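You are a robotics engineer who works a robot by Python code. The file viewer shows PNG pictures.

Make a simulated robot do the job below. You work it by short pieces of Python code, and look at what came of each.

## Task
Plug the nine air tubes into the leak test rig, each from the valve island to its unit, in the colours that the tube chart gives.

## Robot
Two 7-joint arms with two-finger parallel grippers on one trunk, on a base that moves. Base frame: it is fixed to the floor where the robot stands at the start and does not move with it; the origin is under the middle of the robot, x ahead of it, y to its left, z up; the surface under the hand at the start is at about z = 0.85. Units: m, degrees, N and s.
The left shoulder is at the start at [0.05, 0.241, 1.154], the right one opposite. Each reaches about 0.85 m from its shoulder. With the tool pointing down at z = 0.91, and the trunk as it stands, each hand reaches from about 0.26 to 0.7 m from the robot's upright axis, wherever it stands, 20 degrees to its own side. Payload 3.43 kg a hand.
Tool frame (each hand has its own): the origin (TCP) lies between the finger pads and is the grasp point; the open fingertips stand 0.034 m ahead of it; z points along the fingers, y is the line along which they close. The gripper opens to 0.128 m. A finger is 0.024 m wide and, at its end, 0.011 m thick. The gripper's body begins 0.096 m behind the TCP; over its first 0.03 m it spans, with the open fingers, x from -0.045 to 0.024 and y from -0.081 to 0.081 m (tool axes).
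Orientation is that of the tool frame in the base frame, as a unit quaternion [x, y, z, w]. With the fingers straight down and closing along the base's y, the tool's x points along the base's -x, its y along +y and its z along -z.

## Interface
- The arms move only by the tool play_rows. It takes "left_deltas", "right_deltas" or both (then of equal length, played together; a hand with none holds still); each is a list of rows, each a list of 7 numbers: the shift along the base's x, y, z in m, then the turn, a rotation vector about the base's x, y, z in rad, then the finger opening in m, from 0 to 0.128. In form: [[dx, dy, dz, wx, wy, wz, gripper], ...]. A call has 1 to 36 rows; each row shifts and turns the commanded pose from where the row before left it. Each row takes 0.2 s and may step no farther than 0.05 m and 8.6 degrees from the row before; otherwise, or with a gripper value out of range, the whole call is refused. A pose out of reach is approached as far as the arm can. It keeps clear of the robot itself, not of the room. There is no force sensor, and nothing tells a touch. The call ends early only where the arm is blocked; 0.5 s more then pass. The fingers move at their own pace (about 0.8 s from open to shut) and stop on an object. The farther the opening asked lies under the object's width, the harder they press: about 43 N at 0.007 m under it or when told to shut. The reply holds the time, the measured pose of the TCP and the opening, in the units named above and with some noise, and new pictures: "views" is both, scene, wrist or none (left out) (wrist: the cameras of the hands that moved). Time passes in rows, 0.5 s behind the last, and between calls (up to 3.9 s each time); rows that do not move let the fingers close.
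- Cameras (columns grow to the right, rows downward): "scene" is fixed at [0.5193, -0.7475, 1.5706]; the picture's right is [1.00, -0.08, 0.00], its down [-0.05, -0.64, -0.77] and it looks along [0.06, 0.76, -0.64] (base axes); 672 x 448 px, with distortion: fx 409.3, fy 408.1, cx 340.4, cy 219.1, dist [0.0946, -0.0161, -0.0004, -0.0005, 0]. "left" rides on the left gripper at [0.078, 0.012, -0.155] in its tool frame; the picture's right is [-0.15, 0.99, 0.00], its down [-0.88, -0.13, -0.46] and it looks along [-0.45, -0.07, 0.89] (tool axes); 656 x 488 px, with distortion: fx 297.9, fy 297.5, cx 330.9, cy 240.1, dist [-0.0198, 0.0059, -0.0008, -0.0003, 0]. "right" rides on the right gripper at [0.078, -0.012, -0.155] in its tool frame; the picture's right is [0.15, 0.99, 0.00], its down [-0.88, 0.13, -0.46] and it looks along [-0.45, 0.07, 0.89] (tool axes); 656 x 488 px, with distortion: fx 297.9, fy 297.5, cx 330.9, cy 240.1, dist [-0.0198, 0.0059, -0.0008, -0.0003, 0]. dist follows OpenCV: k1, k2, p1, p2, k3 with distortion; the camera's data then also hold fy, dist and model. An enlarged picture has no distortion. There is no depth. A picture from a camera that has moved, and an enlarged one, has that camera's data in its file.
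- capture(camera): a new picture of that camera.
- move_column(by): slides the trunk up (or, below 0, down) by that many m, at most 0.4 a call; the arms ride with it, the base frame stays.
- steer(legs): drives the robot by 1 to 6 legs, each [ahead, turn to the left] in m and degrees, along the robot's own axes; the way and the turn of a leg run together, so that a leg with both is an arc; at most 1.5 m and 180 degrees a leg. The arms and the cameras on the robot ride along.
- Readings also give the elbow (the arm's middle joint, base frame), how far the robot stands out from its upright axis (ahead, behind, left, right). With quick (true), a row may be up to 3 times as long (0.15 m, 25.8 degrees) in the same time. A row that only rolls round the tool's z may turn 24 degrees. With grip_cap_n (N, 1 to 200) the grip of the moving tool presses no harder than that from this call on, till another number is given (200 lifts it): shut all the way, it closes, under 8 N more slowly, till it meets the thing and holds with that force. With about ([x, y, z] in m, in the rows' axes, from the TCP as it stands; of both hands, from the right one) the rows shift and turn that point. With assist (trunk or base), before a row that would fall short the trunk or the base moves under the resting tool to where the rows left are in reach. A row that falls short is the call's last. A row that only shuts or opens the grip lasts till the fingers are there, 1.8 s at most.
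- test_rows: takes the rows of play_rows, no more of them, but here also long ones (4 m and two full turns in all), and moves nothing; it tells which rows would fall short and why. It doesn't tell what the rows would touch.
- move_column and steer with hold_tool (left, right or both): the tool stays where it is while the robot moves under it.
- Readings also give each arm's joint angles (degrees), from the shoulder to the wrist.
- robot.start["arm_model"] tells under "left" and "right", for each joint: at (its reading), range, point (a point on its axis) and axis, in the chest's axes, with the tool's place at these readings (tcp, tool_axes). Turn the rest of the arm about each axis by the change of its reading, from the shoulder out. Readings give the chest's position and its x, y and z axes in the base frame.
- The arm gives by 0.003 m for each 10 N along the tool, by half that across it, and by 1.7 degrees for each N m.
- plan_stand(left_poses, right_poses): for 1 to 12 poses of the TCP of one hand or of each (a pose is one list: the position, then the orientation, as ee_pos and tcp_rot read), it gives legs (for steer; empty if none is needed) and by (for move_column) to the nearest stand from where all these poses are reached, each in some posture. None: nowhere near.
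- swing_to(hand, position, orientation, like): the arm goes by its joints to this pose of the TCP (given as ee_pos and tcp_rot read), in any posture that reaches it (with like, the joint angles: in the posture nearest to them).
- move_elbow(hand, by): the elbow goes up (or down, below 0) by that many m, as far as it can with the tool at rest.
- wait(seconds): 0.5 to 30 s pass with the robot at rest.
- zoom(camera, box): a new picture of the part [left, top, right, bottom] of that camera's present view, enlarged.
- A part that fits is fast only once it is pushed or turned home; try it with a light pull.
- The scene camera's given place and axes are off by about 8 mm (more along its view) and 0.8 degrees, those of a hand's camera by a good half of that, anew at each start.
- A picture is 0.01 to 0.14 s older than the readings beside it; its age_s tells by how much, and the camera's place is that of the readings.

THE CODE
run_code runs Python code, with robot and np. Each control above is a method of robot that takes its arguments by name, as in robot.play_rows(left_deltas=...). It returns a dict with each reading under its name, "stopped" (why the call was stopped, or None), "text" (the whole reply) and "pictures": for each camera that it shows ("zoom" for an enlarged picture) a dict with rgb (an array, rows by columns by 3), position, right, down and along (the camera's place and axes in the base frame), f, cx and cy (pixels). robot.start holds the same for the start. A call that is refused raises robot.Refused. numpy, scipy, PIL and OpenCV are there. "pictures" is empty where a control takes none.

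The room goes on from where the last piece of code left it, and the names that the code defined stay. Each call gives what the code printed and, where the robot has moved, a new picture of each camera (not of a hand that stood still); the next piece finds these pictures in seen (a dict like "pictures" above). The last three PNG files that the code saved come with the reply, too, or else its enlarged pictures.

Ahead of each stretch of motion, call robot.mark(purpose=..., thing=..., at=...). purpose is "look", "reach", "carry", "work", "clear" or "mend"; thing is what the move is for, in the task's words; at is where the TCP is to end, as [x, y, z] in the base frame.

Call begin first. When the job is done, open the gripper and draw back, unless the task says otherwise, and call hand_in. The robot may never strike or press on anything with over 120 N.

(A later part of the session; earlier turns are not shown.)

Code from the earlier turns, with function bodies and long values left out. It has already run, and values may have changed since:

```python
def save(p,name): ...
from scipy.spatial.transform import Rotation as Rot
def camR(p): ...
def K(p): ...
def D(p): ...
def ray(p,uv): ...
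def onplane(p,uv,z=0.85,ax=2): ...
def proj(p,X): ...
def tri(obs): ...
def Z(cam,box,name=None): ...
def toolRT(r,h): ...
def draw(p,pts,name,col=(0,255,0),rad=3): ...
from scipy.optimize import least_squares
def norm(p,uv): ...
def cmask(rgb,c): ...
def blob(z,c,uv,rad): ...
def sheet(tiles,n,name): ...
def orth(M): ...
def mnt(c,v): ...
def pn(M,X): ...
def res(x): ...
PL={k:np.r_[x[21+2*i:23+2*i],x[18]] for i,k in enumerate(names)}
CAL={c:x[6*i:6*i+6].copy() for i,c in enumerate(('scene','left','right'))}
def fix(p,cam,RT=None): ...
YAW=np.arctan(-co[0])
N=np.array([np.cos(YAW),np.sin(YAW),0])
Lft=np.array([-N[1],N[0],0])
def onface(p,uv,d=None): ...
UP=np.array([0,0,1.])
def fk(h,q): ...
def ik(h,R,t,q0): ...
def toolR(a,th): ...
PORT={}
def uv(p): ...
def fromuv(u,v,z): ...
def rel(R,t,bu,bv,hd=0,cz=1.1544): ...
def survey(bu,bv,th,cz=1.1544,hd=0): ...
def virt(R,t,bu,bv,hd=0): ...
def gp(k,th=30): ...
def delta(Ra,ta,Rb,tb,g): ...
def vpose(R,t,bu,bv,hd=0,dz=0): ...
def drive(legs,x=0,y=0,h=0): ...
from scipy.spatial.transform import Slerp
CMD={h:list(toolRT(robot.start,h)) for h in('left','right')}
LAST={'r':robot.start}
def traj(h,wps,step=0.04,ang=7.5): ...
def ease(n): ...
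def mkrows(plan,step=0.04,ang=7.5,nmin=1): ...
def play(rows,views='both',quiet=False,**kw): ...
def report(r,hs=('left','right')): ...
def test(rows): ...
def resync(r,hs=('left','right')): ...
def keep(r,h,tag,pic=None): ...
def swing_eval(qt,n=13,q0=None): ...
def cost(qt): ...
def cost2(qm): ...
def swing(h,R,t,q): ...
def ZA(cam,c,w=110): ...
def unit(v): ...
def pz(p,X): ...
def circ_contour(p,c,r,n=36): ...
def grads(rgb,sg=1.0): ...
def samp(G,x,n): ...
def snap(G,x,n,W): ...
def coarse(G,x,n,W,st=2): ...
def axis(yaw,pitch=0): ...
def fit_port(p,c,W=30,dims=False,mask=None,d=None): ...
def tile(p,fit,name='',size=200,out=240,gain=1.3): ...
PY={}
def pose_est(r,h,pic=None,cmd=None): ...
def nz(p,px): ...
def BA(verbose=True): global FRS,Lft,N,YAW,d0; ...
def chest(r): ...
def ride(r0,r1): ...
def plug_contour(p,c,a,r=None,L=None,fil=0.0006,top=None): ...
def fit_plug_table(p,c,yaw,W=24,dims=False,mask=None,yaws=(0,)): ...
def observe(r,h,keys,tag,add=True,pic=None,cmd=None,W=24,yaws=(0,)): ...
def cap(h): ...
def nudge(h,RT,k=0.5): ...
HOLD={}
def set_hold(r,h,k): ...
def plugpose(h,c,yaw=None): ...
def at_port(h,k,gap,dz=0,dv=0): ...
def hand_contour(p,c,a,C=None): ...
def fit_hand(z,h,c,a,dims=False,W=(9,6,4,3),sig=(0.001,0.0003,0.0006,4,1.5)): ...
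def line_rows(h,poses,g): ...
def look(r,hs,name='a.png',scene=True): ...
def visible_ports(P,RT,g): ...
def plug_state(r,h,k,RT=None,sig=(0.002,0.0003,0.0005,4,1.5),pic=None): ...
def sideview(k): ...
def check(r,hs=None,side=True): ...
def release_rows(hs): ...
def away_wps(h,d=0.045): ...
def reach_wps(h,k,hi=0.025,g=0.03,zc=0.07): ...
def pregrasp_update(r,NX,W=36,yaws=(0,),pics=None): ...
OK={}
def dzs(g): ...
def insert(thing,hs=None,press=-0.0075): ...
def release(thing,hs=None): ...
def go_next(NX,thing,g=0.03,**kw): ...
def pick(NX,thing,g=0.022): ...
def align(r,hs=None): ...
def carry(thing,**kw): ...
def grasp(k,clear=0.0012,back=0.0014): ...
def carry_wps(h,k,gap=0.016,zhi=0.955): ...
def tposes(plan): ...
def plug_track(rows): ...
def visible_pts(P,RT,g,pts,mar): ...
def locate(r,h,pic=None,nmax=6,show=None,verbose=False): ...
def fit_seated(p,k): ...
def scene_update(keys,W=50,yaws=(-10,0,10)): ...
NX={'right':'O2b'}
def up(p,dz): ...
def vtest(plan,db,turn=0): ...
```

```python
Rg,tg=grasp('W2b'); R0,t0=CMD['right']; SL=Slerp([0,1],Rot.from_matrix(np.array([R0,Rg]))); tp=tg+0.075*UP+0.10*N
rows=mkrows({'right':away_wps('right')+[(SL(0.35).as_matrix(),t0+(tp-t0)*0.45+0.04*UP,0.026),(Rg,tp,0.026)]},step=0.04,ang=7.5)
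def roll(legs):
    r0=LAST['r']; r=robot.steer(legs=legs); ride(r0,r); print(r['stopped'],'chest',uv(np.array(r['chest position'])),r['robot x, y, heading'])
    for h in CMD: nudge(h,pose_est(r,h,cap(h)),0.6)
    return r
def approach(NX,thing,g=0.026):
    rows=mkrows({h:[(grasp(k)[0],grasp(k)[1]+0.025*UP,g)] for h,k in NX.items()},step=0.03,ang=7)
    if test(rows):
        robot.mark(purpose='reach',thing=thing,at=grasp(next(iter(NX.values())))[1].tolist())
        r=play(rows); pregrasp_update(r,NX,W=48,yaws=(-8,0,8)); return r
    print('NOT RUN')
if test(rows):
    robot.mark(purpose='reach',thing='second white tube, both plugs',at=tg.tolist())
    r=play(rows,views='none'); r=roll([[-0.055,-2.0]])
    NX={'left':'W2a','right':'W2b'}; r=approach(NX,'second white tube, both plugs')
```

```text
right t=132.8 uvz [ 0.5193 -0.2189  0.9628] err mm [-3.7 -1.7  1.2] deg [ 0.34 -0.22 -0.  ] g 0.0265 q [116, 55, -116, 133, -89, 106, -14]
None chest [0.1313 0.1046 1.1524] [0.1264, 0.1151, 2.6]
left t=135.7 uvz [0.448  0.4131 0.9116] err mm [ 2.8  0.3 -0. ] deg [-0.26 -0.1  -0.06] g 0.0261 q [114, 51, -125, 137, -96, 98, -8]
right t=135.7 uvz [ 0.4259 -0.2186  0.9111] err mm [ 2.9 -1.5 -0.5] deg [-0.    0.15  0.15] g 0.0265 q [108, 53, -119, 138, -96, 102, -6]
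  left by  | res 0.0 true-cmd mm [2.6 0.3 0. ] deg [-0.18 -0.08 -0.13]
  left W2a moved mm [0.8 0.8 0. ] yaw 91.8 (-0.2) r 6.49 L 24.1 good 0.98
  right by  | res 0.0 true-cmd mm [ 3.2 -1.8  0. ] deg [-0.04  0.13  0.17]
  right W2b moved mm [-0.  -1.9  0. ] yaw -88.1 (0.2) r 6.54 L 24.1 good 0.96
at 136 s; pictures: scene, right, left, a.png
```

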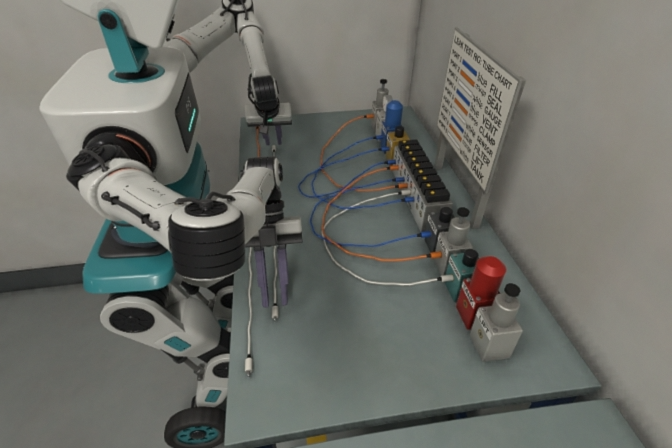

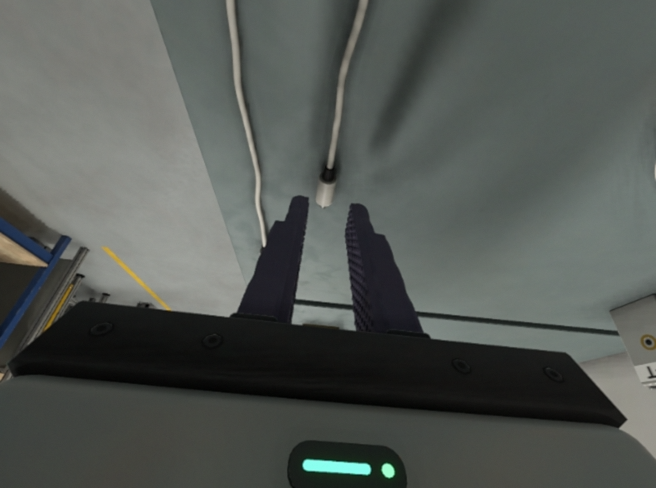

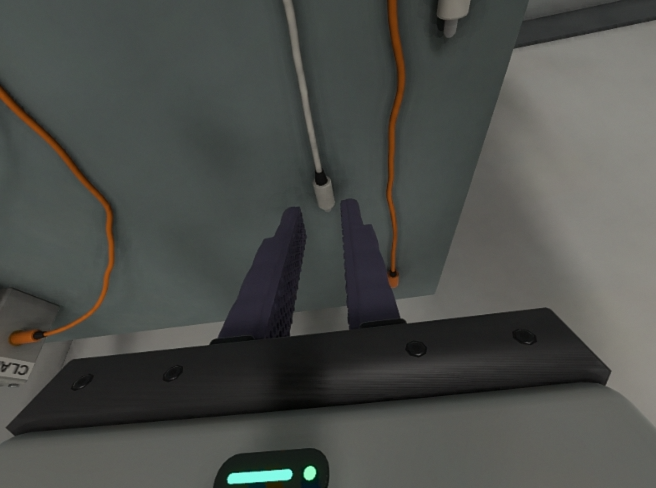

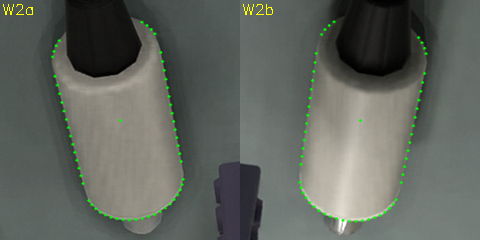

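```python
def landmark_update(r,NX,KNOWN):
    for h,k in NX.items():
        pic=r['pictures'][h]; RT=pose_est(r,h,pic); P=fix(pic,h,RT); z=ZA(h,proj(P,PL[k])); p=fix(z,h,RT)
        f=fit_plug_table(p,PL[k],PY[k],24); n=nz(z,f['px']); M=mnt(h,CAL[h])
        def pose(d): return Rot.from_rotvec(d[:3]*np.radians(0.15)).as_matrix()@RT[0],RT[1]+d[3:6]*0.0009
        def X(d): return KNOWN[k]+np.r_[d[6:8],0]*0.0004
        def rs(d):
            R,t=pose(d); return np.r_[(pn(M,R.T@(X(d)-t))-n)/0.0005,d]
        s=least_squares(rs,np.zeros(8)); R,t=pose(s.x); print(' ',h,'true-cmd',(uv(t-CMD[h][1])*1000).round(1),'plug shift',(uv(X(s.x)-KNOWN[k])*1000).round(1))
        nudge(h,(R,t),1.0); PL[k]=X(s.x)
KN={'W2b':PL['W2b']+0.0019*Lft,'W2a':PL['W2a']-0.0008*N-0.0008*Lft}
landmark_update(r,NX,KN)
r=pick(NX,'second white tube, both plugs',0.022); print(OK)
```

```text
left true-cmd [-0.1 -0.2 -0.4] plug shift [0.1 0.1 0. ]
  right true-cmd [ 0.6  0.4 -0.8] plug shift [-0.  -0.2  0. ]
left t=137.7 uvz [0.4446 0.4132 0.8842] err mm [-0.6  0.4 -2.4] deg [-0.09  0.51  0.38] g 0.0112 q [110, 50, -127, 137, -100, 96, -6]
right t=137.7 uvz [ 0.422  -0.2159  0.886 ] err mm [-0.9  1.5 -0.6] deg [-0.08  0.07 -0.05] g 0.0112 q [105, 52, -121, 138, -101, 100, -4]
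  left plug in tool [-1.   0.  34.2] fit [-1.42  0.11 -0.06  1.16  0.01] 0.36
  right plug in tool [-1.1  0.  35.5] fit [ 0.53  0.24 -0.12  1.11 -0.02] 0.29
{'left': np.True_, 'right': np.True_}
at 138 s; pictures: scene, right, left, a.png
```

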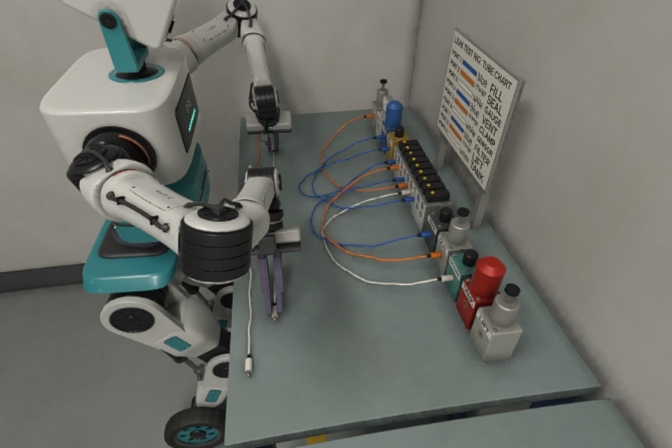

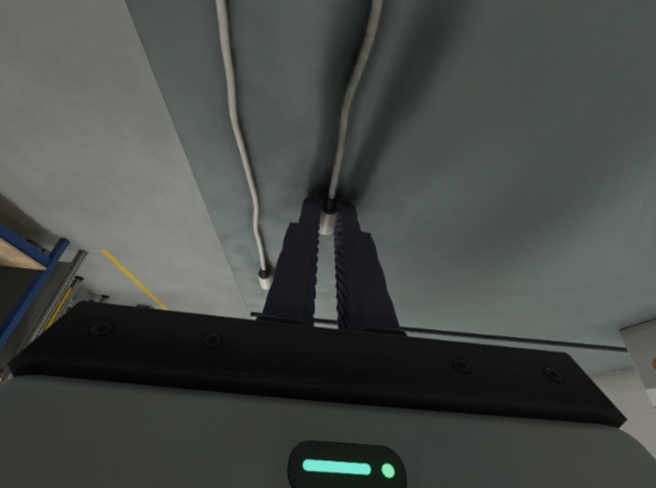

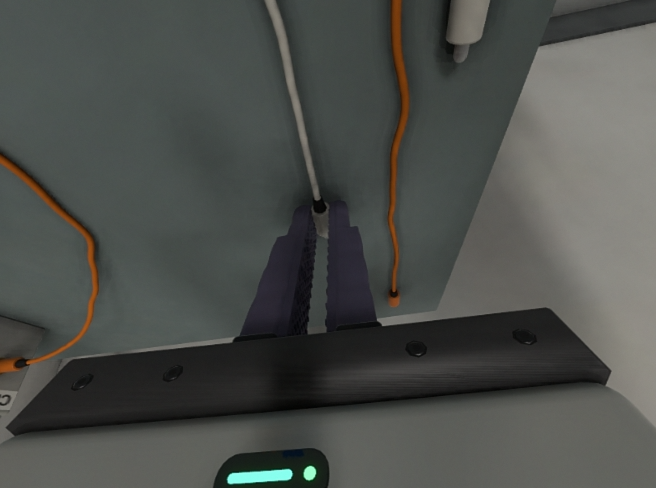

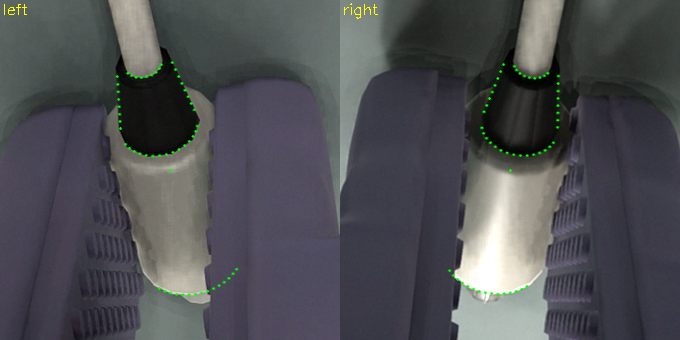

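```python
def refit_hold(r,hs):
    for h in hs:
        H=HOLD[h]; R,t=CMD[h]; cn=R.T@(PL[H['k']]-t); cn[1]=0; c=0.6*cn+0.4*H['c0']; a=R.T@axis(PY[H['k']]); a[1]=0; a=unit(unit(a)+H['a0'])
        RT=pose_est(r,h); P=fix(r['pictures'][h],h,RT); z=ZA(h,proj(P,RT[1]+RT[0]@c)); f=fit_hand(z,h,c,a,sig=(0.0008,0.0004,0.0005,0.7,0.6))
        print(' ',h,'prior',(c*1000).round(1),'fit',f['d'].round(2),'->',(f['c']*1000).round(1)); H.update(c=f['c'],a=a,a0=a)
refit_hold(r,NX)
def carry_wps(h,k,gap=0.016,zhi=0.955):
    H=HOLD[h]; c0=CMD[h][1]+CMD[h][0]@H['c']; y0=PY[H['k']]; c1=PORT[k]-(0.012+gap)*N; out=[]; a,b=uv(c0),uv(c1)
    for sv,su,sy,z,du in((0.06,0.09,0.08,0.9,0),(0.3,0.4,0.4,zhi-0.02,0),(0.7,0.8,0.8,zhi,-0.01),(0.99,1,1.0,0.94,-0.012)):
        c=fromuv(a[0]+(b[0]-a[0])*su+du,a[1]+(b[1]-a[1])*sv,z); out.append((*plugpose(h,c,y0+(YAW-y0)*sy),0.0))
    out.append((*at_port(h,k,gap,dz=0.0004),0.0)); return out
TG={'left':'GAUGE','right':'P3'}
r=carry('second white tube to GAUGE and port 3',zhi=1.02)
```

```text
left prior [-0.9  0.  34.8] fit [-0.98  0.15 -0.14  1.49  0.03] -> [-0.2 -0.1 34.1]
  right prior [-1.   0.  35.4] fit [ 0.61  0.26 -0.13  1.03 -0.02] -> [-1.7 -0.1 35.3]
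24 rows
left t=143.0 uvz [0.7578 0.4568 0.925 ] err mm [ 0.7  1.5 -2.9] deg [ 0.36 -0.16  0.06] g 0.0112 q [107, 56, -119, 90, -100, 51, -140]
right t=143.0 uvz [0.7536 0.1678 0.928 ] err mm [-1.6  0.7 -0.2] deg [-0.02  0.1   0.09] g 0.0111 q [97, -7, -105, 60, -105, 68, -109]
  left by P1* FILL* FILTER* CLAMP* | res 0.5 true-cmd mm [-0.5  1.6 -2.2] deg [ 0.4  -0.15 -0.  ]
  left GAUGE front-port [-16.8   1.7  -1.2] tip [-6.8  1.7 -1. ] slip [-0.4  0.  -0.   1.4 -0.2] err 0.53
  right by P9 P8 P7* P6* P5* P1* FILL* FILTER* | res 0.9 true-cmd mm [-0.8  0.9  0.5] deg [0.08 0.07 0.05]
  right P3 front-port [-17.1   0.9   1.3] tip [-7.1  0.9  1.4] slip [-0.3  0.1 -0.   1.  -0.1] err 0.50
at 143 s; pictures: scene, right, left, c.png
```

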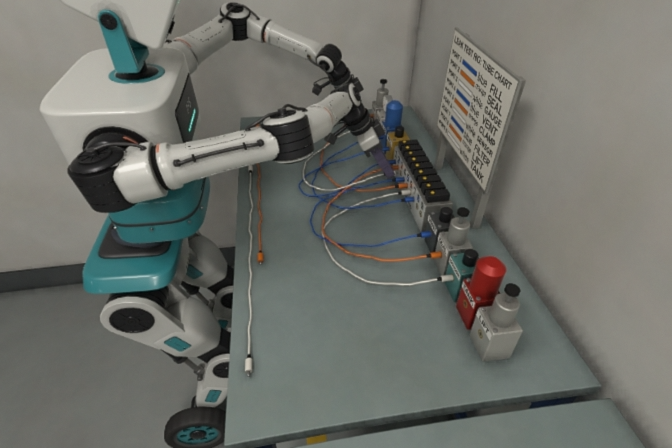

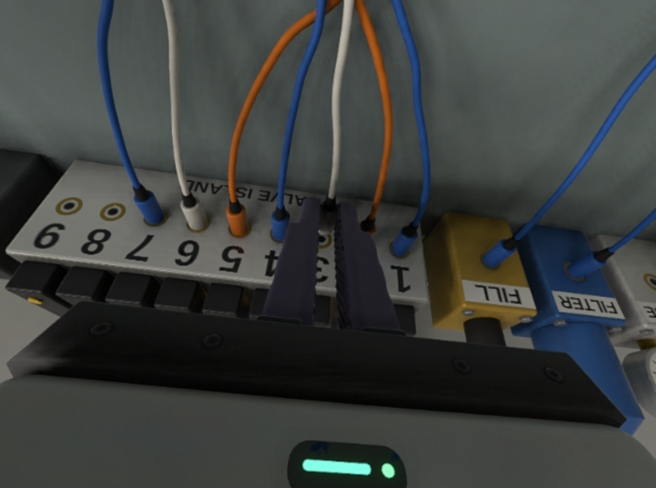

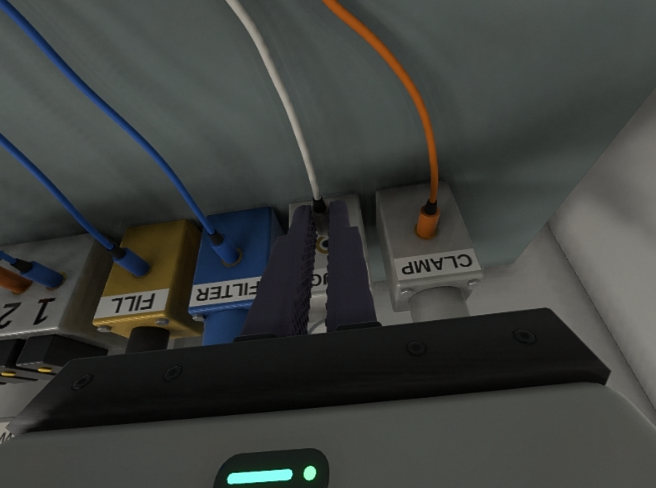

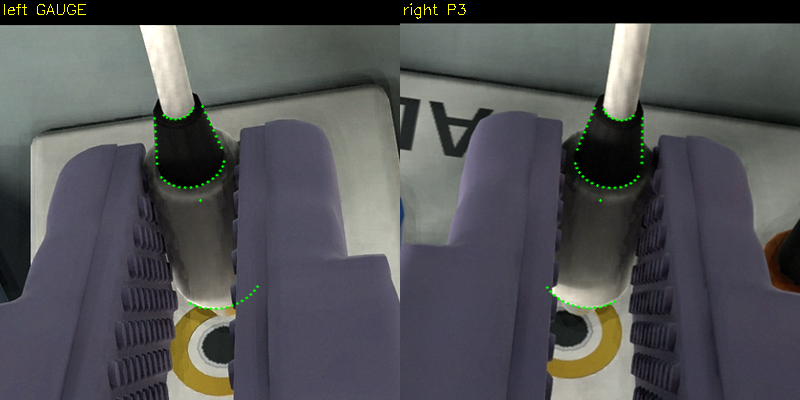

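```python
print({h:(HOLD[h]['c']*1000).round(1) for h in HOLD})
if all(OK.values()): r,ok=insert('white tube plugs into GAUGE and port 3')
```

```text
{'left': array([-0.1, -0.2, 33.4]), 'right': array([-1.7, -0.2, 34.8])}
  left by P1* FILL* FILTER* CLAMP* | res 0.2 true-cmd mm [-2.7 -0.1  1.6] deg [-0.11  0.19 -0.1 ]
  left GAUGE front-port [-6.9 -0.1  0.9] tip [ 3.  -0.1  0.5] slip [-0.1  0.2  0.1 -2.1  0. ] err 0.67
  right by P9 P8 P7* P6* P5* P1* FILL* FILTER* | res 1.1 true-cmd mm [-2.5  0.   0.7] deg [-0.01  0.43 -0.07]
  right P3 front-port [-7.4 -0.   0.8] tip [ 2.6 -0.   0.9] slip [-0.6  0.1 -0.   0.8  0. ] err 0.50
  left by FILL* FILTER* CLAMP* | res 0.3 true-cmd mm [-6.9 -0.2  2.8] deg [-0.04  0.78  0.05]
  left GAUGE front-port [-0.3 -0.2  0.6] tip [ 9.7 -0.2  0.1] slip [-0.4  0.2  0.1 -2.1 -0.3] err 0.46
  right by P9 P8 P7* P6* P5* P1* FILL* FILTER* | res 1.1 true-cmd mm [-7.   0.   2.2] deg [-0.1   0.79 -0.07]
  right P3 front-port [-0.6 -0.1  0.6] tip [ 9.4 -0.1  0.5] slip [-0.7  0.1 -0.1  0.2  0.1] err 0.48
  left by FILL* FILTER* CLAMP* | res 0.2 true-cmd mm [3.2 0.  0.6] deg [-0.11 -0.3  -0.15]
  left GAUGE front-port [-0.3 -0.2  0.5] tip [ 9.7 -0.3  0.2] slip [-0.4  0.2  0.  -2.1 -0.4] err 0.51
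  right by P9 P8 P7* P6* P5* P1* FILL* FILTER* | res 1.1 true-cmd mm [ 3.1 -0.3 -0.1] deg [ 0.25 -0.33  0.11]
  right P3 front-port [-0.5 -0.1  0.6] tip [ 9.5 -0.1  0.7] slip [-0.6  0.1 -0.   0.5  0. ] err 0.45
HOLDS
at 146 s; pictures: scene, right, left, a.png
```

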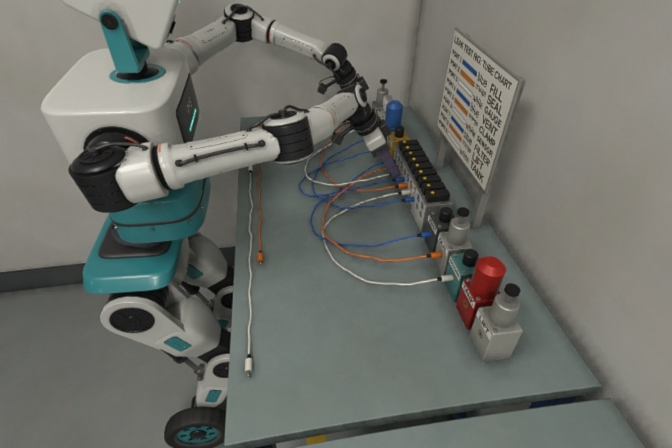

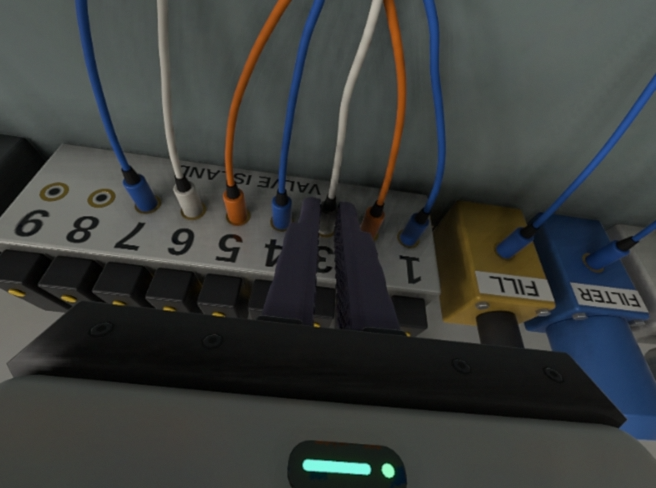

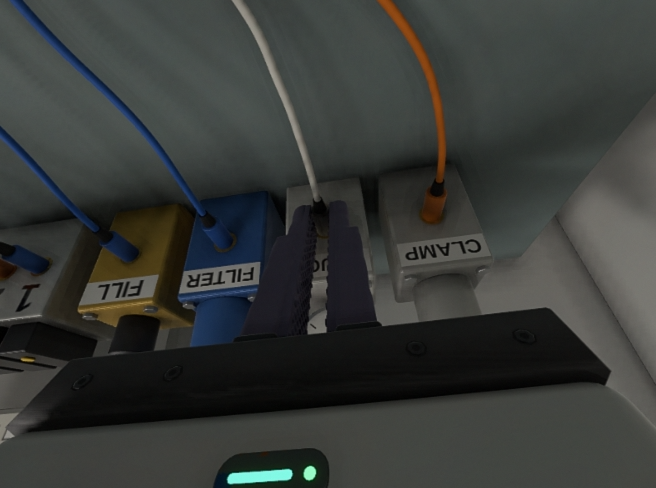

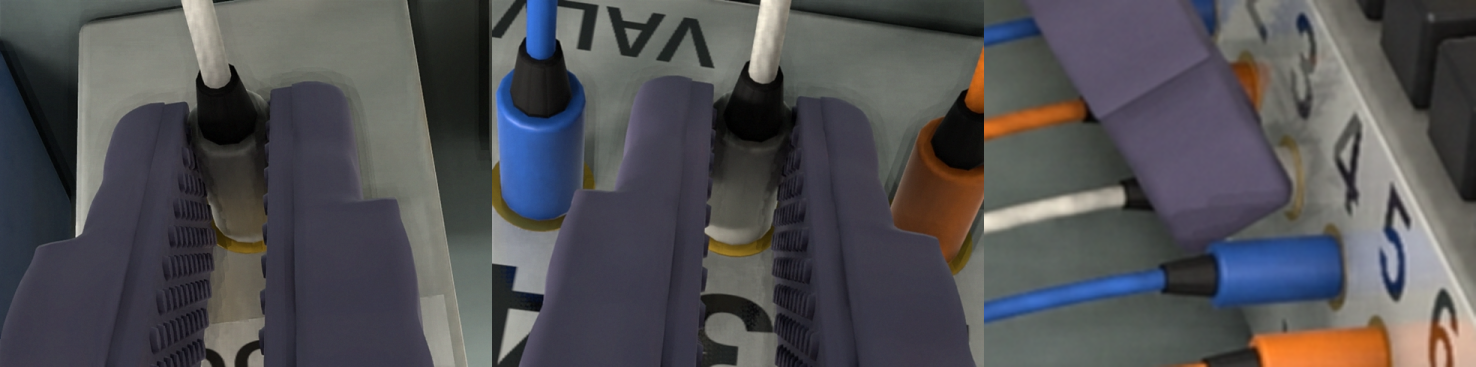

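```python
r=release('white tube plugs')
NX={'left':'O1a','right':'O1b'}; KN={k:PL[k].copy() for k in('O1a','O1b','W1a','W1b')}
r=go_next(NX,'third orange tube, both plugs',g=0.026,zc=0.055); print(r['stands out'],r['left_elbow'])
```

```text
left by FILL* FILTER* CLAMP* | res 0.2 true-cmd mm [3.2 0.  0.6] deg [-0.11 -0.3  -0.15]
  left GAUGE front-port [-0.3 -0.2  0.6] tip [ 9.7 -0.3  0.3] slip [-0.4  0.2  0.  -2.  -0.4] err 0.52
  right by P9 P8 P7* P6* P5* P1* FILL* FILTER* | res 1.1 true-cmd mm [ 3.1 -0.3 -0.1] deg [ 0.26 -0.33  0.12]
  right P3 front-port [-0.6 -0.1  0.6] tip [ 9.4 -0.1  0.8] slip [-0.7  0.1 -0.   0.5  0. ] err 0.49
left t=147.0 uvz [0.7733 0.4555 0.9285] err mm [-0.1  0.3  1. ] deg [-0.22  0.18  0.39] g 0.0192 q [106, 54, -117, 85, -97, 52, -143]
right t=147.0 uvz [0.7697 0.1672 0.9275] err mm [-1.2  0.2 -0.5] deg [-0.09 -0.01 -0.05] g 0.0188 q [96, -9, -105, 54, -104, 67, -113]
17 rows
left t=150.9 uvz [0.3951 0.5768 0.9129] err mm [ 0.8 -1.1  1.3] deg [-0.22 -0.42  0.05] g 0.0252 q [112, 101, -119, 142, -121, 108, -50]
right t=150.9 uvz [ 0.3952 -0.0527  0.911 ] err mm [ 1.2 -0.1 -0.6] deg [-0.2   0.06 -0.14] g 0.0248 q [107, 14, -112, 129, -77, 95, 19]
  left by  | res 0.0 true-cmd mm [ 0.8 -0.6  1. ] deg [-0.22 -0.4   0.05]
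  left O1a moved mm [1.1 0.6 0. ] yaw 93.8 (0.1) r 6.43 L 23.6 good 0.98
  right by  | res 0.0 true-cmd mm [ 1.5 -0.6 -0.6] deg [-0.21  0.04 -0.08]
  right O1b moved mm [0.3 0.3 0. ] yaw -86.2 (-0.4) r 6.40 L 24.1 good 0.96
[0.408, 0.28, 0.615, 0.365] [0.1208, 0.6649, 1.1261]
at 151 s; pictures: scene, right, left, a.png
```

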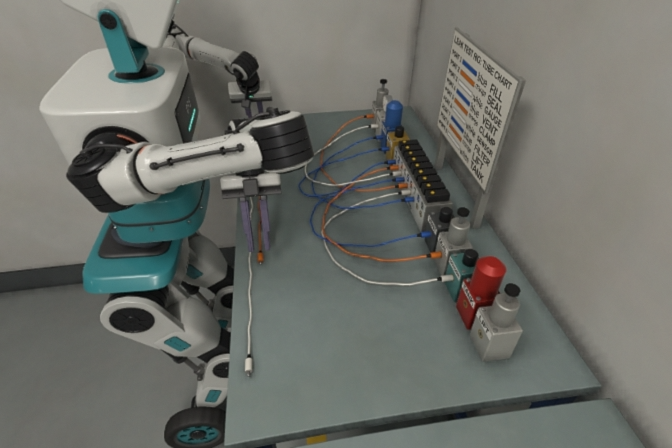

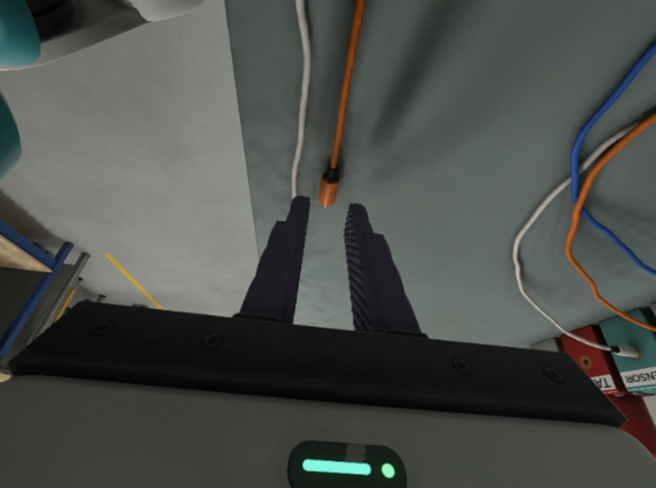

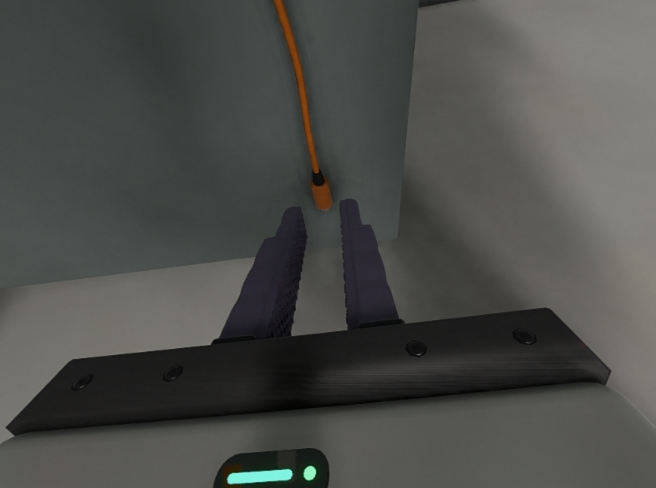

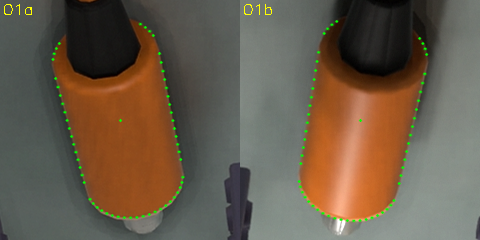

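```python
landmark_update(r,NX,KN)
r=pick(NX,'third orange tube, both plugs',{'left':0.022,'right':0.0185}); print(OK)
if all(OK.values()):
    refit_hold(r,NX); TG={'left':'P8','right':'LIFT'}
    print('press test:',tposes({h:[w[:2] for w in carry_wps(h,k,zhi=1.01)]+[at_port(h,k,-0.009)] for h,k in TG.items()}))
```

```text
left true-cmd [-0.7 -0.3 -0.1] plug shift [0.2 0.  0. ]
  right true-cmd [ 0.1 -0.3  0. ] plug shift [0. 0. 0.]
left t=152.6 uvz [0.3935 0.5777 0.8866] err mm [-1.  -0.2 -0. ] deg [-0.09  0.36  0.13] g 0.0112 q [104, 99, -119, 141, -124, 104, -47]
right t=152.6 uvz [ 0.393  -0.0525  0.8875] err mm [-1.1  0.1  0.9] deg [ 0.32 -0.08  0.28] g 0.0109 q [104, 13, -114, 129, -81, 93, 20]
  left plug in tool [-0.9  0.  35.4] fit [-0.5  -0.01 -0.02 -0.25 -0.23] 0.32
  right plug in tool [-0.7  0.  35.8] fit [-0.91  0.13 -0.1   0.98 -0.27] 0.45
{'left': np.True_, 'right': np.True_}
  left prior [-0.9  0.  35.3] fit [-0.44 -0.04 -0.   -0.24 -0.15] -> [-0.5 -0.  35.2]
  right prior [-0.8  0.  35.5] fit [-1.13  0.01 -0.11  0.98 -0.29] -> [ 0.1 -0.1 34.8]
press test: every row is in reach
at 153 s; pictures: scene, right, left, a.png
```

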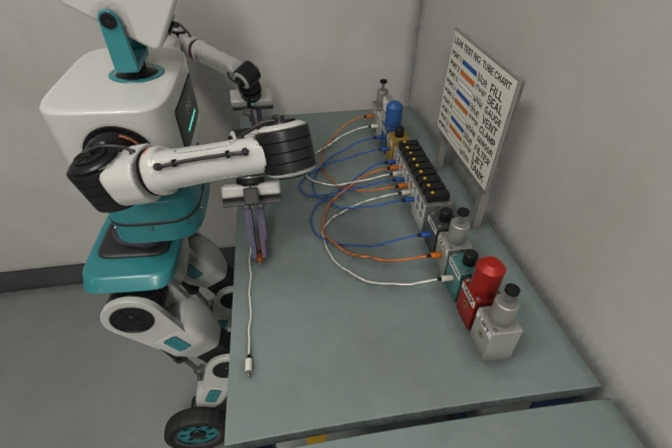

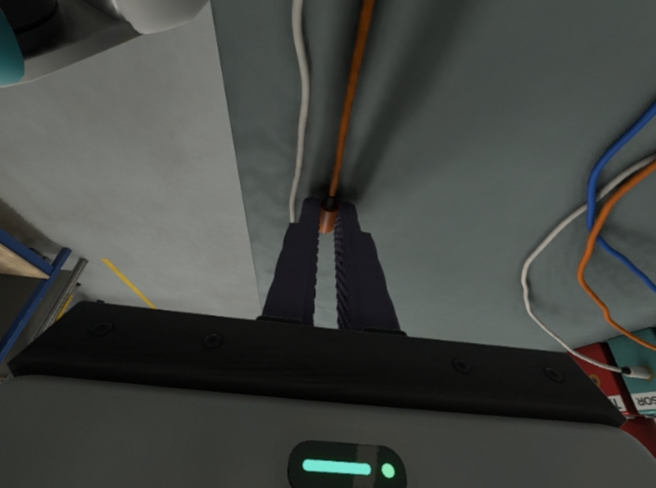

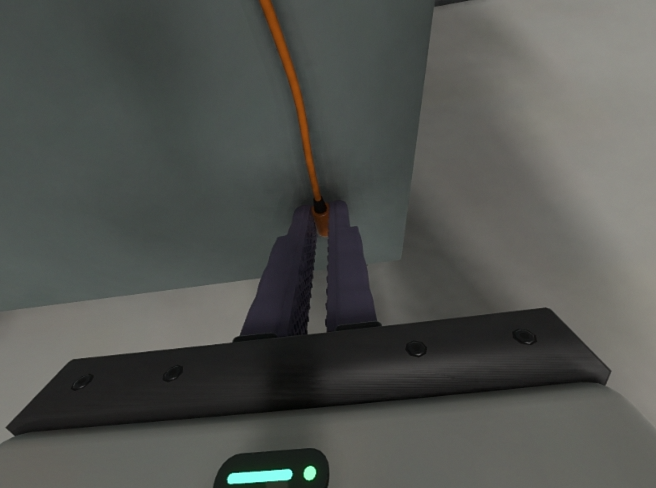

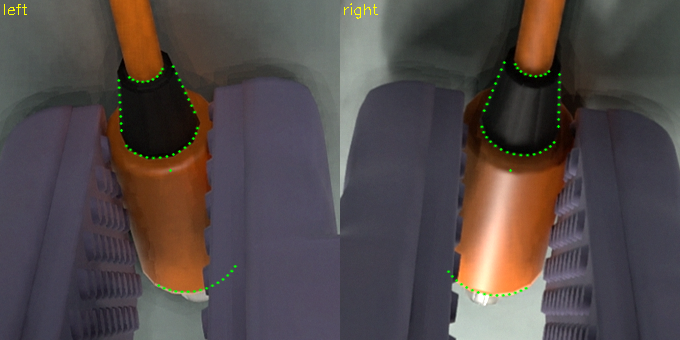

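```python
def carry(thing,**kw):
    for h in TG: HOLD[h]['a']=HOLD[h]['a0']
    rows=mkrows({h:carry_wps(h,k,**kw) for h,k in TG.items()},step=0.032,ang=6); T=plug_track(rows); d=np.linalg.norm(T['left']-T['right'],axis=1); print(len(d),'rows; collar distance',d.round(3))
    if d.max()<0.630 and test(rows):
        h=next(iter(TG)); robot.mark(purpose='carry',thing=thing,at=at_port(h,TG[h],0.016)[1].tolist())
        r=play(rows); align(r); return r
    print('NOT RUN')
r2=carry('third orange tube to port 8 and LIFT',zhi=1.01)
if r2: r=r2
```

```text
25 rows; collar distance [0.617 0.608 0.598 0.588 0.577 0.566 0.556 0.545 0.535 0.524 0.513 0.503 0.493 0.483 0.473 0.464 0.454 0.443 0.431 0.419 0.408 0.398 0.391 0.388 0.387]
left t=158.2 uvz [0.7544 0.011  0.9281] err mm [-2.  -0.8 -0.6] deg [ 0.41 -0.06 -0.16] g 0.0112 q [94, -9, -101, 56, -109, 72, -109]
right t=158.2 uvz [ 0.7557 -0.3733  0.9299] err mm [-1.4  2.3  1.2] deg [-0.02  0.32  0.09] g 0.0109 q [102, 60, -113, 72, -86, 51, -169]
  left by SEAL* VENT* P6* P4* P3* P2* | res 0.9 true-cmd mm [-0.8 -1.  -0.4] deg [ 0.38 -0.08 -0.16]
  left P8 front-port [-16.8  -0.9   0.2] tip [-6.8 -1.   0.2] slip [-0.1  0.1 -0.  -0.1 -0. ] err 0.47
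  right by TANK SENSOR* SEAL* | res 0.5 true-cmd mm [-1.5  1.   1. ] deg [ 0.08  0.28 -0.04]
  right LIFT front-port [-18.1   0.9   1.3] tip [-8.1  0.9  1.3] slip [-0.5 -0.1  0.   0.1 -0.2] err 0.48
at 158 s; pictures: scene, right, left, c.png
```

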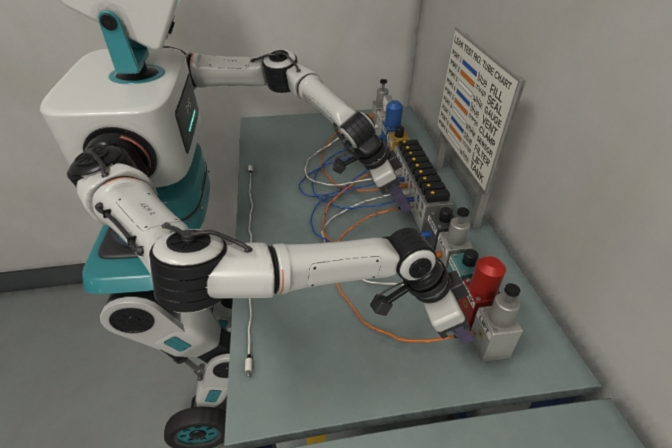

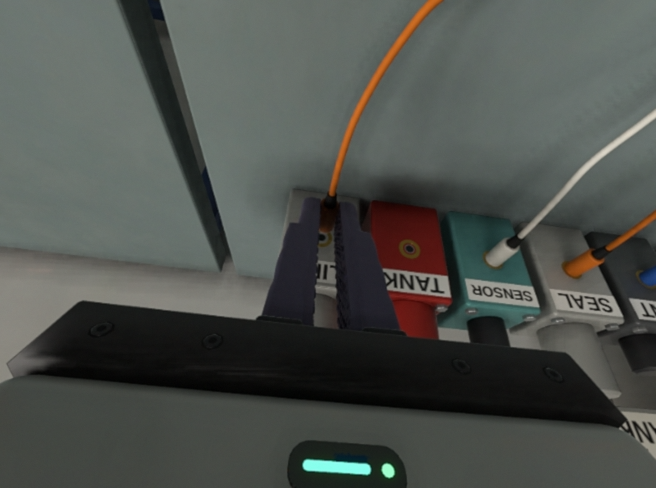

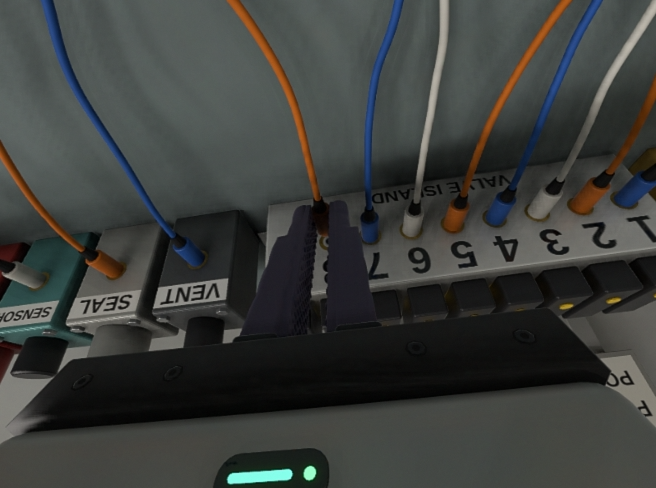

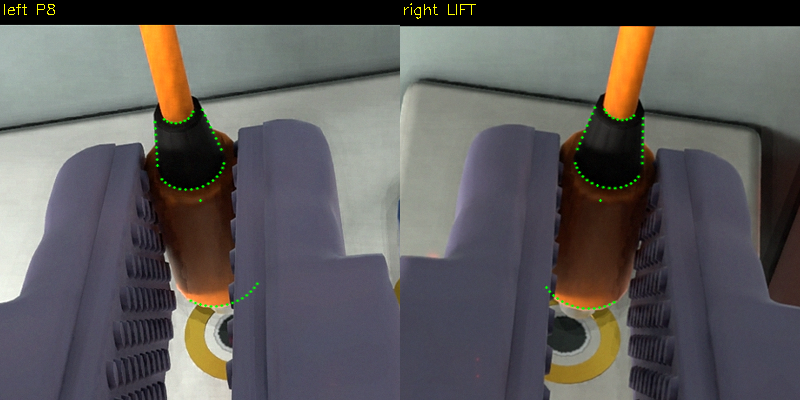

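```python
rows={h:line_rows(h,[at_port(h,k,g,dz=dzs(g)) for g in(0.013,0.010,0.007,0.004,0.001,-0.002,-0.005,-0.0075)],0.0) for h,k in TG.items()}
if all(OK.values()) and test(rows): r,ok=insert('orange tube plugs into port 8 and LIFT'); report(r)
```

```text
left by SEAL* VENT* P6* P4* P3* P2* | res 1.2 true-cmd mm [-2.  -0.3  1.1] deg [-0.1   0.48  0.32]
  left P8 front-port [-6.1 -0.1  0.7] tip [3.9 0.  0.6] slip [ 0.1  0.1  0.1 -0.4  0.1] err 0.53
  right by TANK SENSOR* SEAL* | res 0.5 true-cmd mm [-2.4 -0.4  0.4] deg [0.2  0.28 0.1 ]
  right LIFT front-port [-6.6 -0.2  0.7] tip [ 3.4 -0.2  0.9] slip [-0.   0.1  0.   1.1  0. ] err 0.50
  left by SEAL* VENT* P6* P4* P3* P2* | res 1.5 true-cmd mm [-7.4 -0.3  2.5] deg [-0.13  0.89  0.2 ]
  left P8 front-port [-0.4 -0.1  0.5] tip [ 9.6 -0.1  0.2] slip [-0.   0.1  0.1 -0.9 -0.1] err 0.36
  right by TANK SENSOR* SEAL* | res 0.3 true-cmd mm [-7.7 -0.3  2.2] deg [ 0.02  0.88 -0.1 ]
  right LIFT front-port [-0.9  0.   0.7] tip [9.1 0.1 0.6] slip [-0.2  0.1  0.1  0.3  0.6] err 0.49
  left by SEAL* VENT* P6* P4* P3* P2* | res 1.4 true-cmd mm [ 3.  -0.2  0.3] deg [-0.24  0.07  0.29]
  left P8 front-port [-0.2 -0.1  0.5] tip [ 9.8 -0.1  0.3] slip [ 0.   0.1  0.1 -0.8 -0.1] err 0.30
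  right by TANK SENSOR* SEAL* | res 0.5 true-cmd mm [ 2.4 -0.3 -0.1] deg [ 0.01 -0.3   0.02]
  right LIFT front-port [-0.9  0.1  0.6] tip [9.1 0.2 0.7] slip [-0.2  0.1  0.1  0.4  0.8] err 0.53
HOLDS
left t=161.2 uvz [0.7716 0.0115 0.9289] err mm [ 2.3 -0.3  0.4] deg [-0.3   0.17  0.25] g 0.0112 q [93, -10, -100, 50, -108, 70, -112]
right t=161.2 uvz [ 0.7716 -0.3756  0.9273] err mm [ 1.1 -0.1 -1.3] deg [-0.03 -0.26  0.2 ] g 0.011 q [95, 58, -102, 67, -89, 54, -171]
at 161 s; pictures: scene, right, left, a.png
```

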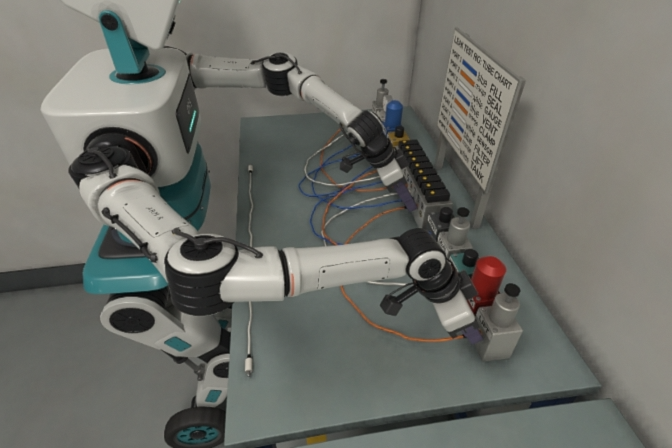

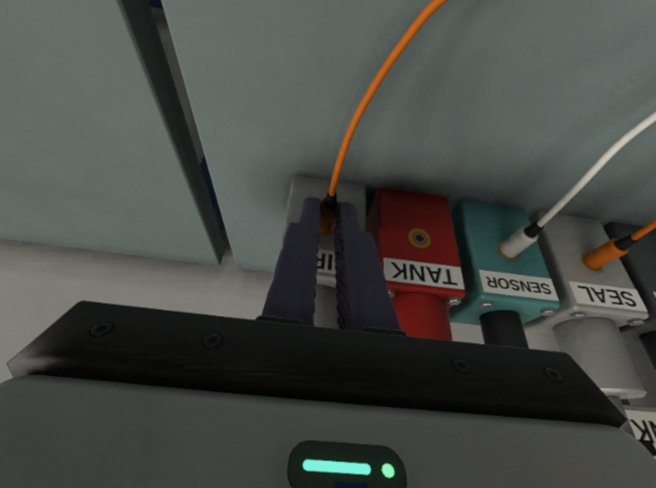

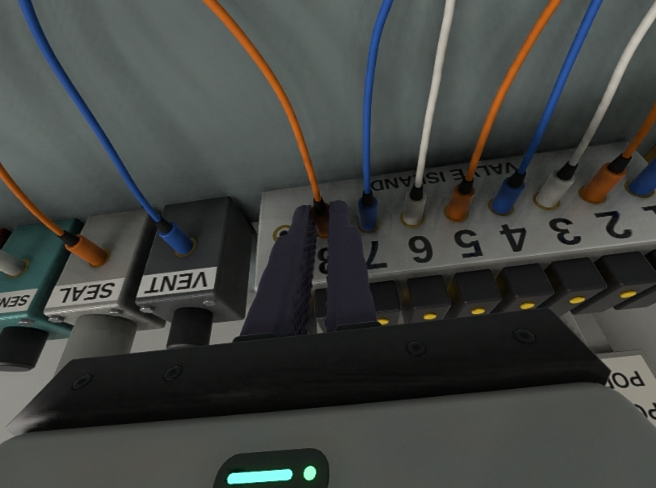

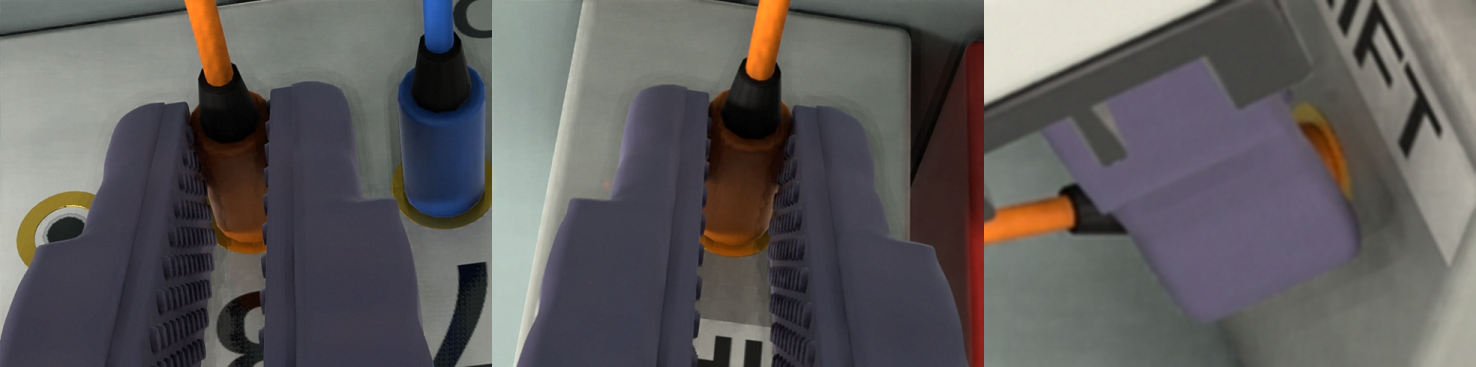

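```python
r=release('orange tube plugs'); scene_update(['W1a','W1b'],W=20,yaws=(0,)); KN={k:PL[k].copy() for k in('W1a','W1b')}
def mid(h,k,du=0.15): R,t=grasp(k); return R,t+du*N+0.08*UP
for db,tn in((0,0),(-0.02,0),(-0.03,0),(-0.04,0)):
    print('pick',db,tn,vtest({h:[up(CMD[h],0.04),mid(h,k),up(grasp(k),0.04),grasp(k),up(grasp(k),0.02),mid(h,k)] for h,k in(('left','W1a'),('right','W1b'))},db,tn)[:330])
for db,tn in((0,0),(0.0,-3),(0.02,0),(0.03,0),(0.04,0)):
    print('plug',db,tn,vtest({h:[at_port(h,k,0.1,dz=0.08),at_port(h,k,0.03,dz=0.04),at_port(h,k,0.016),at_port(h,k,-0.01)] for h,k in(('left','P9'),('right','TANK'))},db,tn)[:200])
```

```text
left by SEAL* VENT* P6* P4* P3* P2* | res 1.4 true-cmd mm [ 3.  -0.2  0.3] deg [-0.24  0.07  0.29]
  left P8 front-port [-0.3 -0.1  0.5] tip [ 9.7 -0.1  0.3] slip [-0.   0.1  0.1 -0.8 -0.1] err 0.48
  right by TANK SENSOR* SEAL* | res 0.5 true-cmd mm [ 2.4 -0.3 -0.1] deg [ 0.01 -0.3   0.03]
  right LIFT front-port [-0.9  0.1  0.6] tip [9.1 0.2 0.8] slip [-0.2  0.1  0.1  0.5  0.8] err 0.51
left t=162.9 uvz [0.7716 0.0113 0.9299] err mm [-0.6 -0.4  1.2] deg [-0.19  0.17  0.28] g 0.0192 q [93, -10, -100, 50, -108, 70, -113]
right t=162.9 uvz [ 0.7723 -0.3764  0.9292] err mm [-0.5 -1.   0.3] deg [ 0.   -0.37  0.08] g 0.0196 q [95, 58, -102, 67, -89, 54, -171]
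W1a [0.37   0.3201 0.8565] moved [0.1 0.5 0. ] yaw 93.9 (-0.0) good 0.96
W1b [ 0.3701 -0.3476  0.8565] moved [ 0. -0.  0.] yaw -86.4 (0.2) good 1.00
pick 0 0 right hand would fall short: row 3, 4, 5 (row 3: joint 4 at its end (1 is at the shoulder); short by 0.024 m and 0.0 degrees; another posture of the arm reaches the last pose; with assist the robot looks for a place from which the rows are in reach)
pick -0.02 0 right hand would fall short: row 1 (row 1: joint 7 at its end (1 is at the shoulder); short by 0.023 m and 0.0 degrees; another posture of the arm reaches the last pose; with assist the robot looks for a place from which the rows are in reach)
pick -0.03 0 right hand would fall short: row 1 (row 1: joint 7 at its end (1 is at the shoulder); short by 0.035 m and 0.0 degrees; another posture of the arm reaches the last pose; with assist the robot looks for a place from which the rows are in reach)
pick -0.04 0 left hand would fall short: row 1 (row 1: the arm would meet the robot's body; short by 0.007 m and 0.0 degrees; another posture of the arm reaches the last pose; with assist the robot looks for a place from which the rows are in reach)
right hand would fall short: row 1 (row 1: joint 7 at its end (1 is at the shoulder); short b
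plug 0 0 left hand would fall short: row 4 (row 4: the arm would meet the robot's body; short by 0.014 m and 0.0 degrees; no clear posture reaches the last pose from here; it does with the base 0.1 m ahead and
plug 0.0 -3 every row is in reach
plug 0.02 0 every row is in reach
plug 0.03 0 every row is in reach
plug 0.04 0 every row is in reach
at 163 s; pictures: scene, right, left, b.png
```

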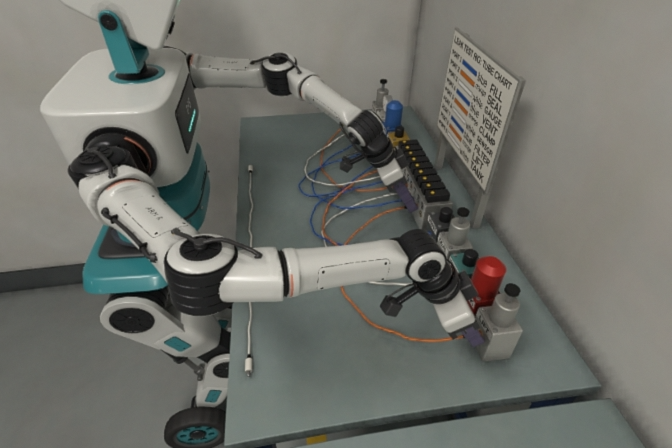

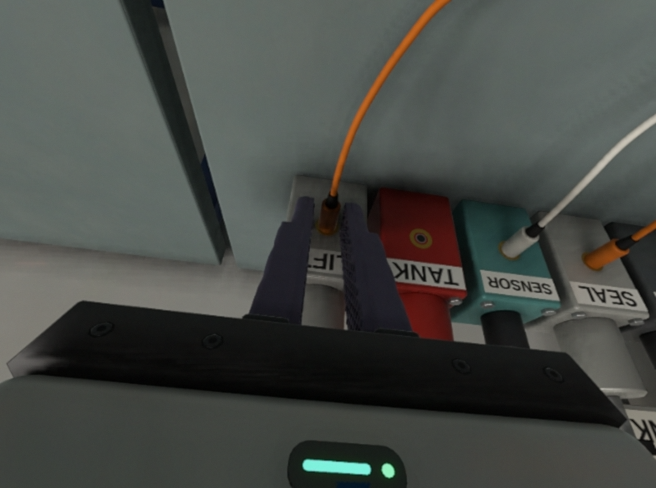

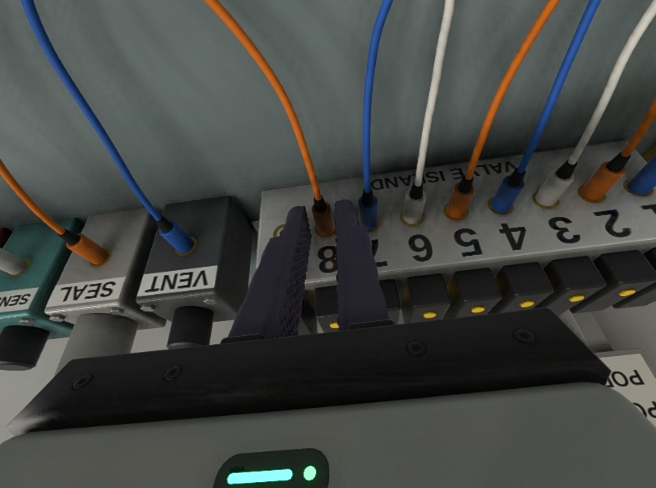

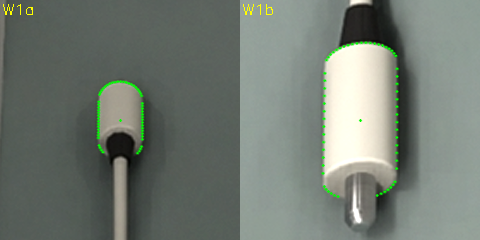

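```python
def vt(plan,db,tn,dz): return vtest({h:[(R,t-dz*UP) for R,t in ps] for h,ps in plan.items()},db,tn)
full={h:[mid(h,k,0.25),mid(h,k),up(grasp(k),0.04),grasp(k),up(grasp(k),0.025),mid(h,k),at_port(h,p,0.1,dz=0.08),at_port(h,p,0.03,dz=0.04),at_port(h,p,0.016),at_port(h,p,-0.011)] for h,k,p in(('left','W1a','P9'),('right','W1b','TANK'))}
for db,tn,dz in((0,-5,0),(0,-7,0),(-0.01,-7,0),(-0.01,-9,0),(0,-4,0.05),(0,-5,0.06),(0,-6,0.05),(0.0,-7,0.06)):
    print(db,tn,dz,[l[:110] for l in vt(full,db,tn,dz).split('\n')])
```

```text
0 -5 0 ['left hand would fall short: row 3 (row 3: joint 4 at its end (1 is at the shoulder); short by 0.007 m and 0.0 ']
0 -7 0 ['left hand would fall short: row 3, 4, 5 (row 3: joint 4 at its end (1 is at the shoulder); short by 0.019 m an']
-0.01 -7 0 ['left hand would fall short: row 3 (row 3: joint 4 at its end (1 is at the shoulder); short by 0.007 m and 0.0 ']
-0.01 -9 0 ['left hand would fall short: row 3, 4, 5 (row 3: joint 4 at its end (1 is at the shoulder); short by 0.019 m an']
0 -4 0.05 ['every row is in reach']
0 -5 0.06 ['every row is in reach']
0 -6 0.05 ['every row is in reach']
0.0 -7 0.06 ['every row is in reach']
at 163 s; pictures: scene
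```

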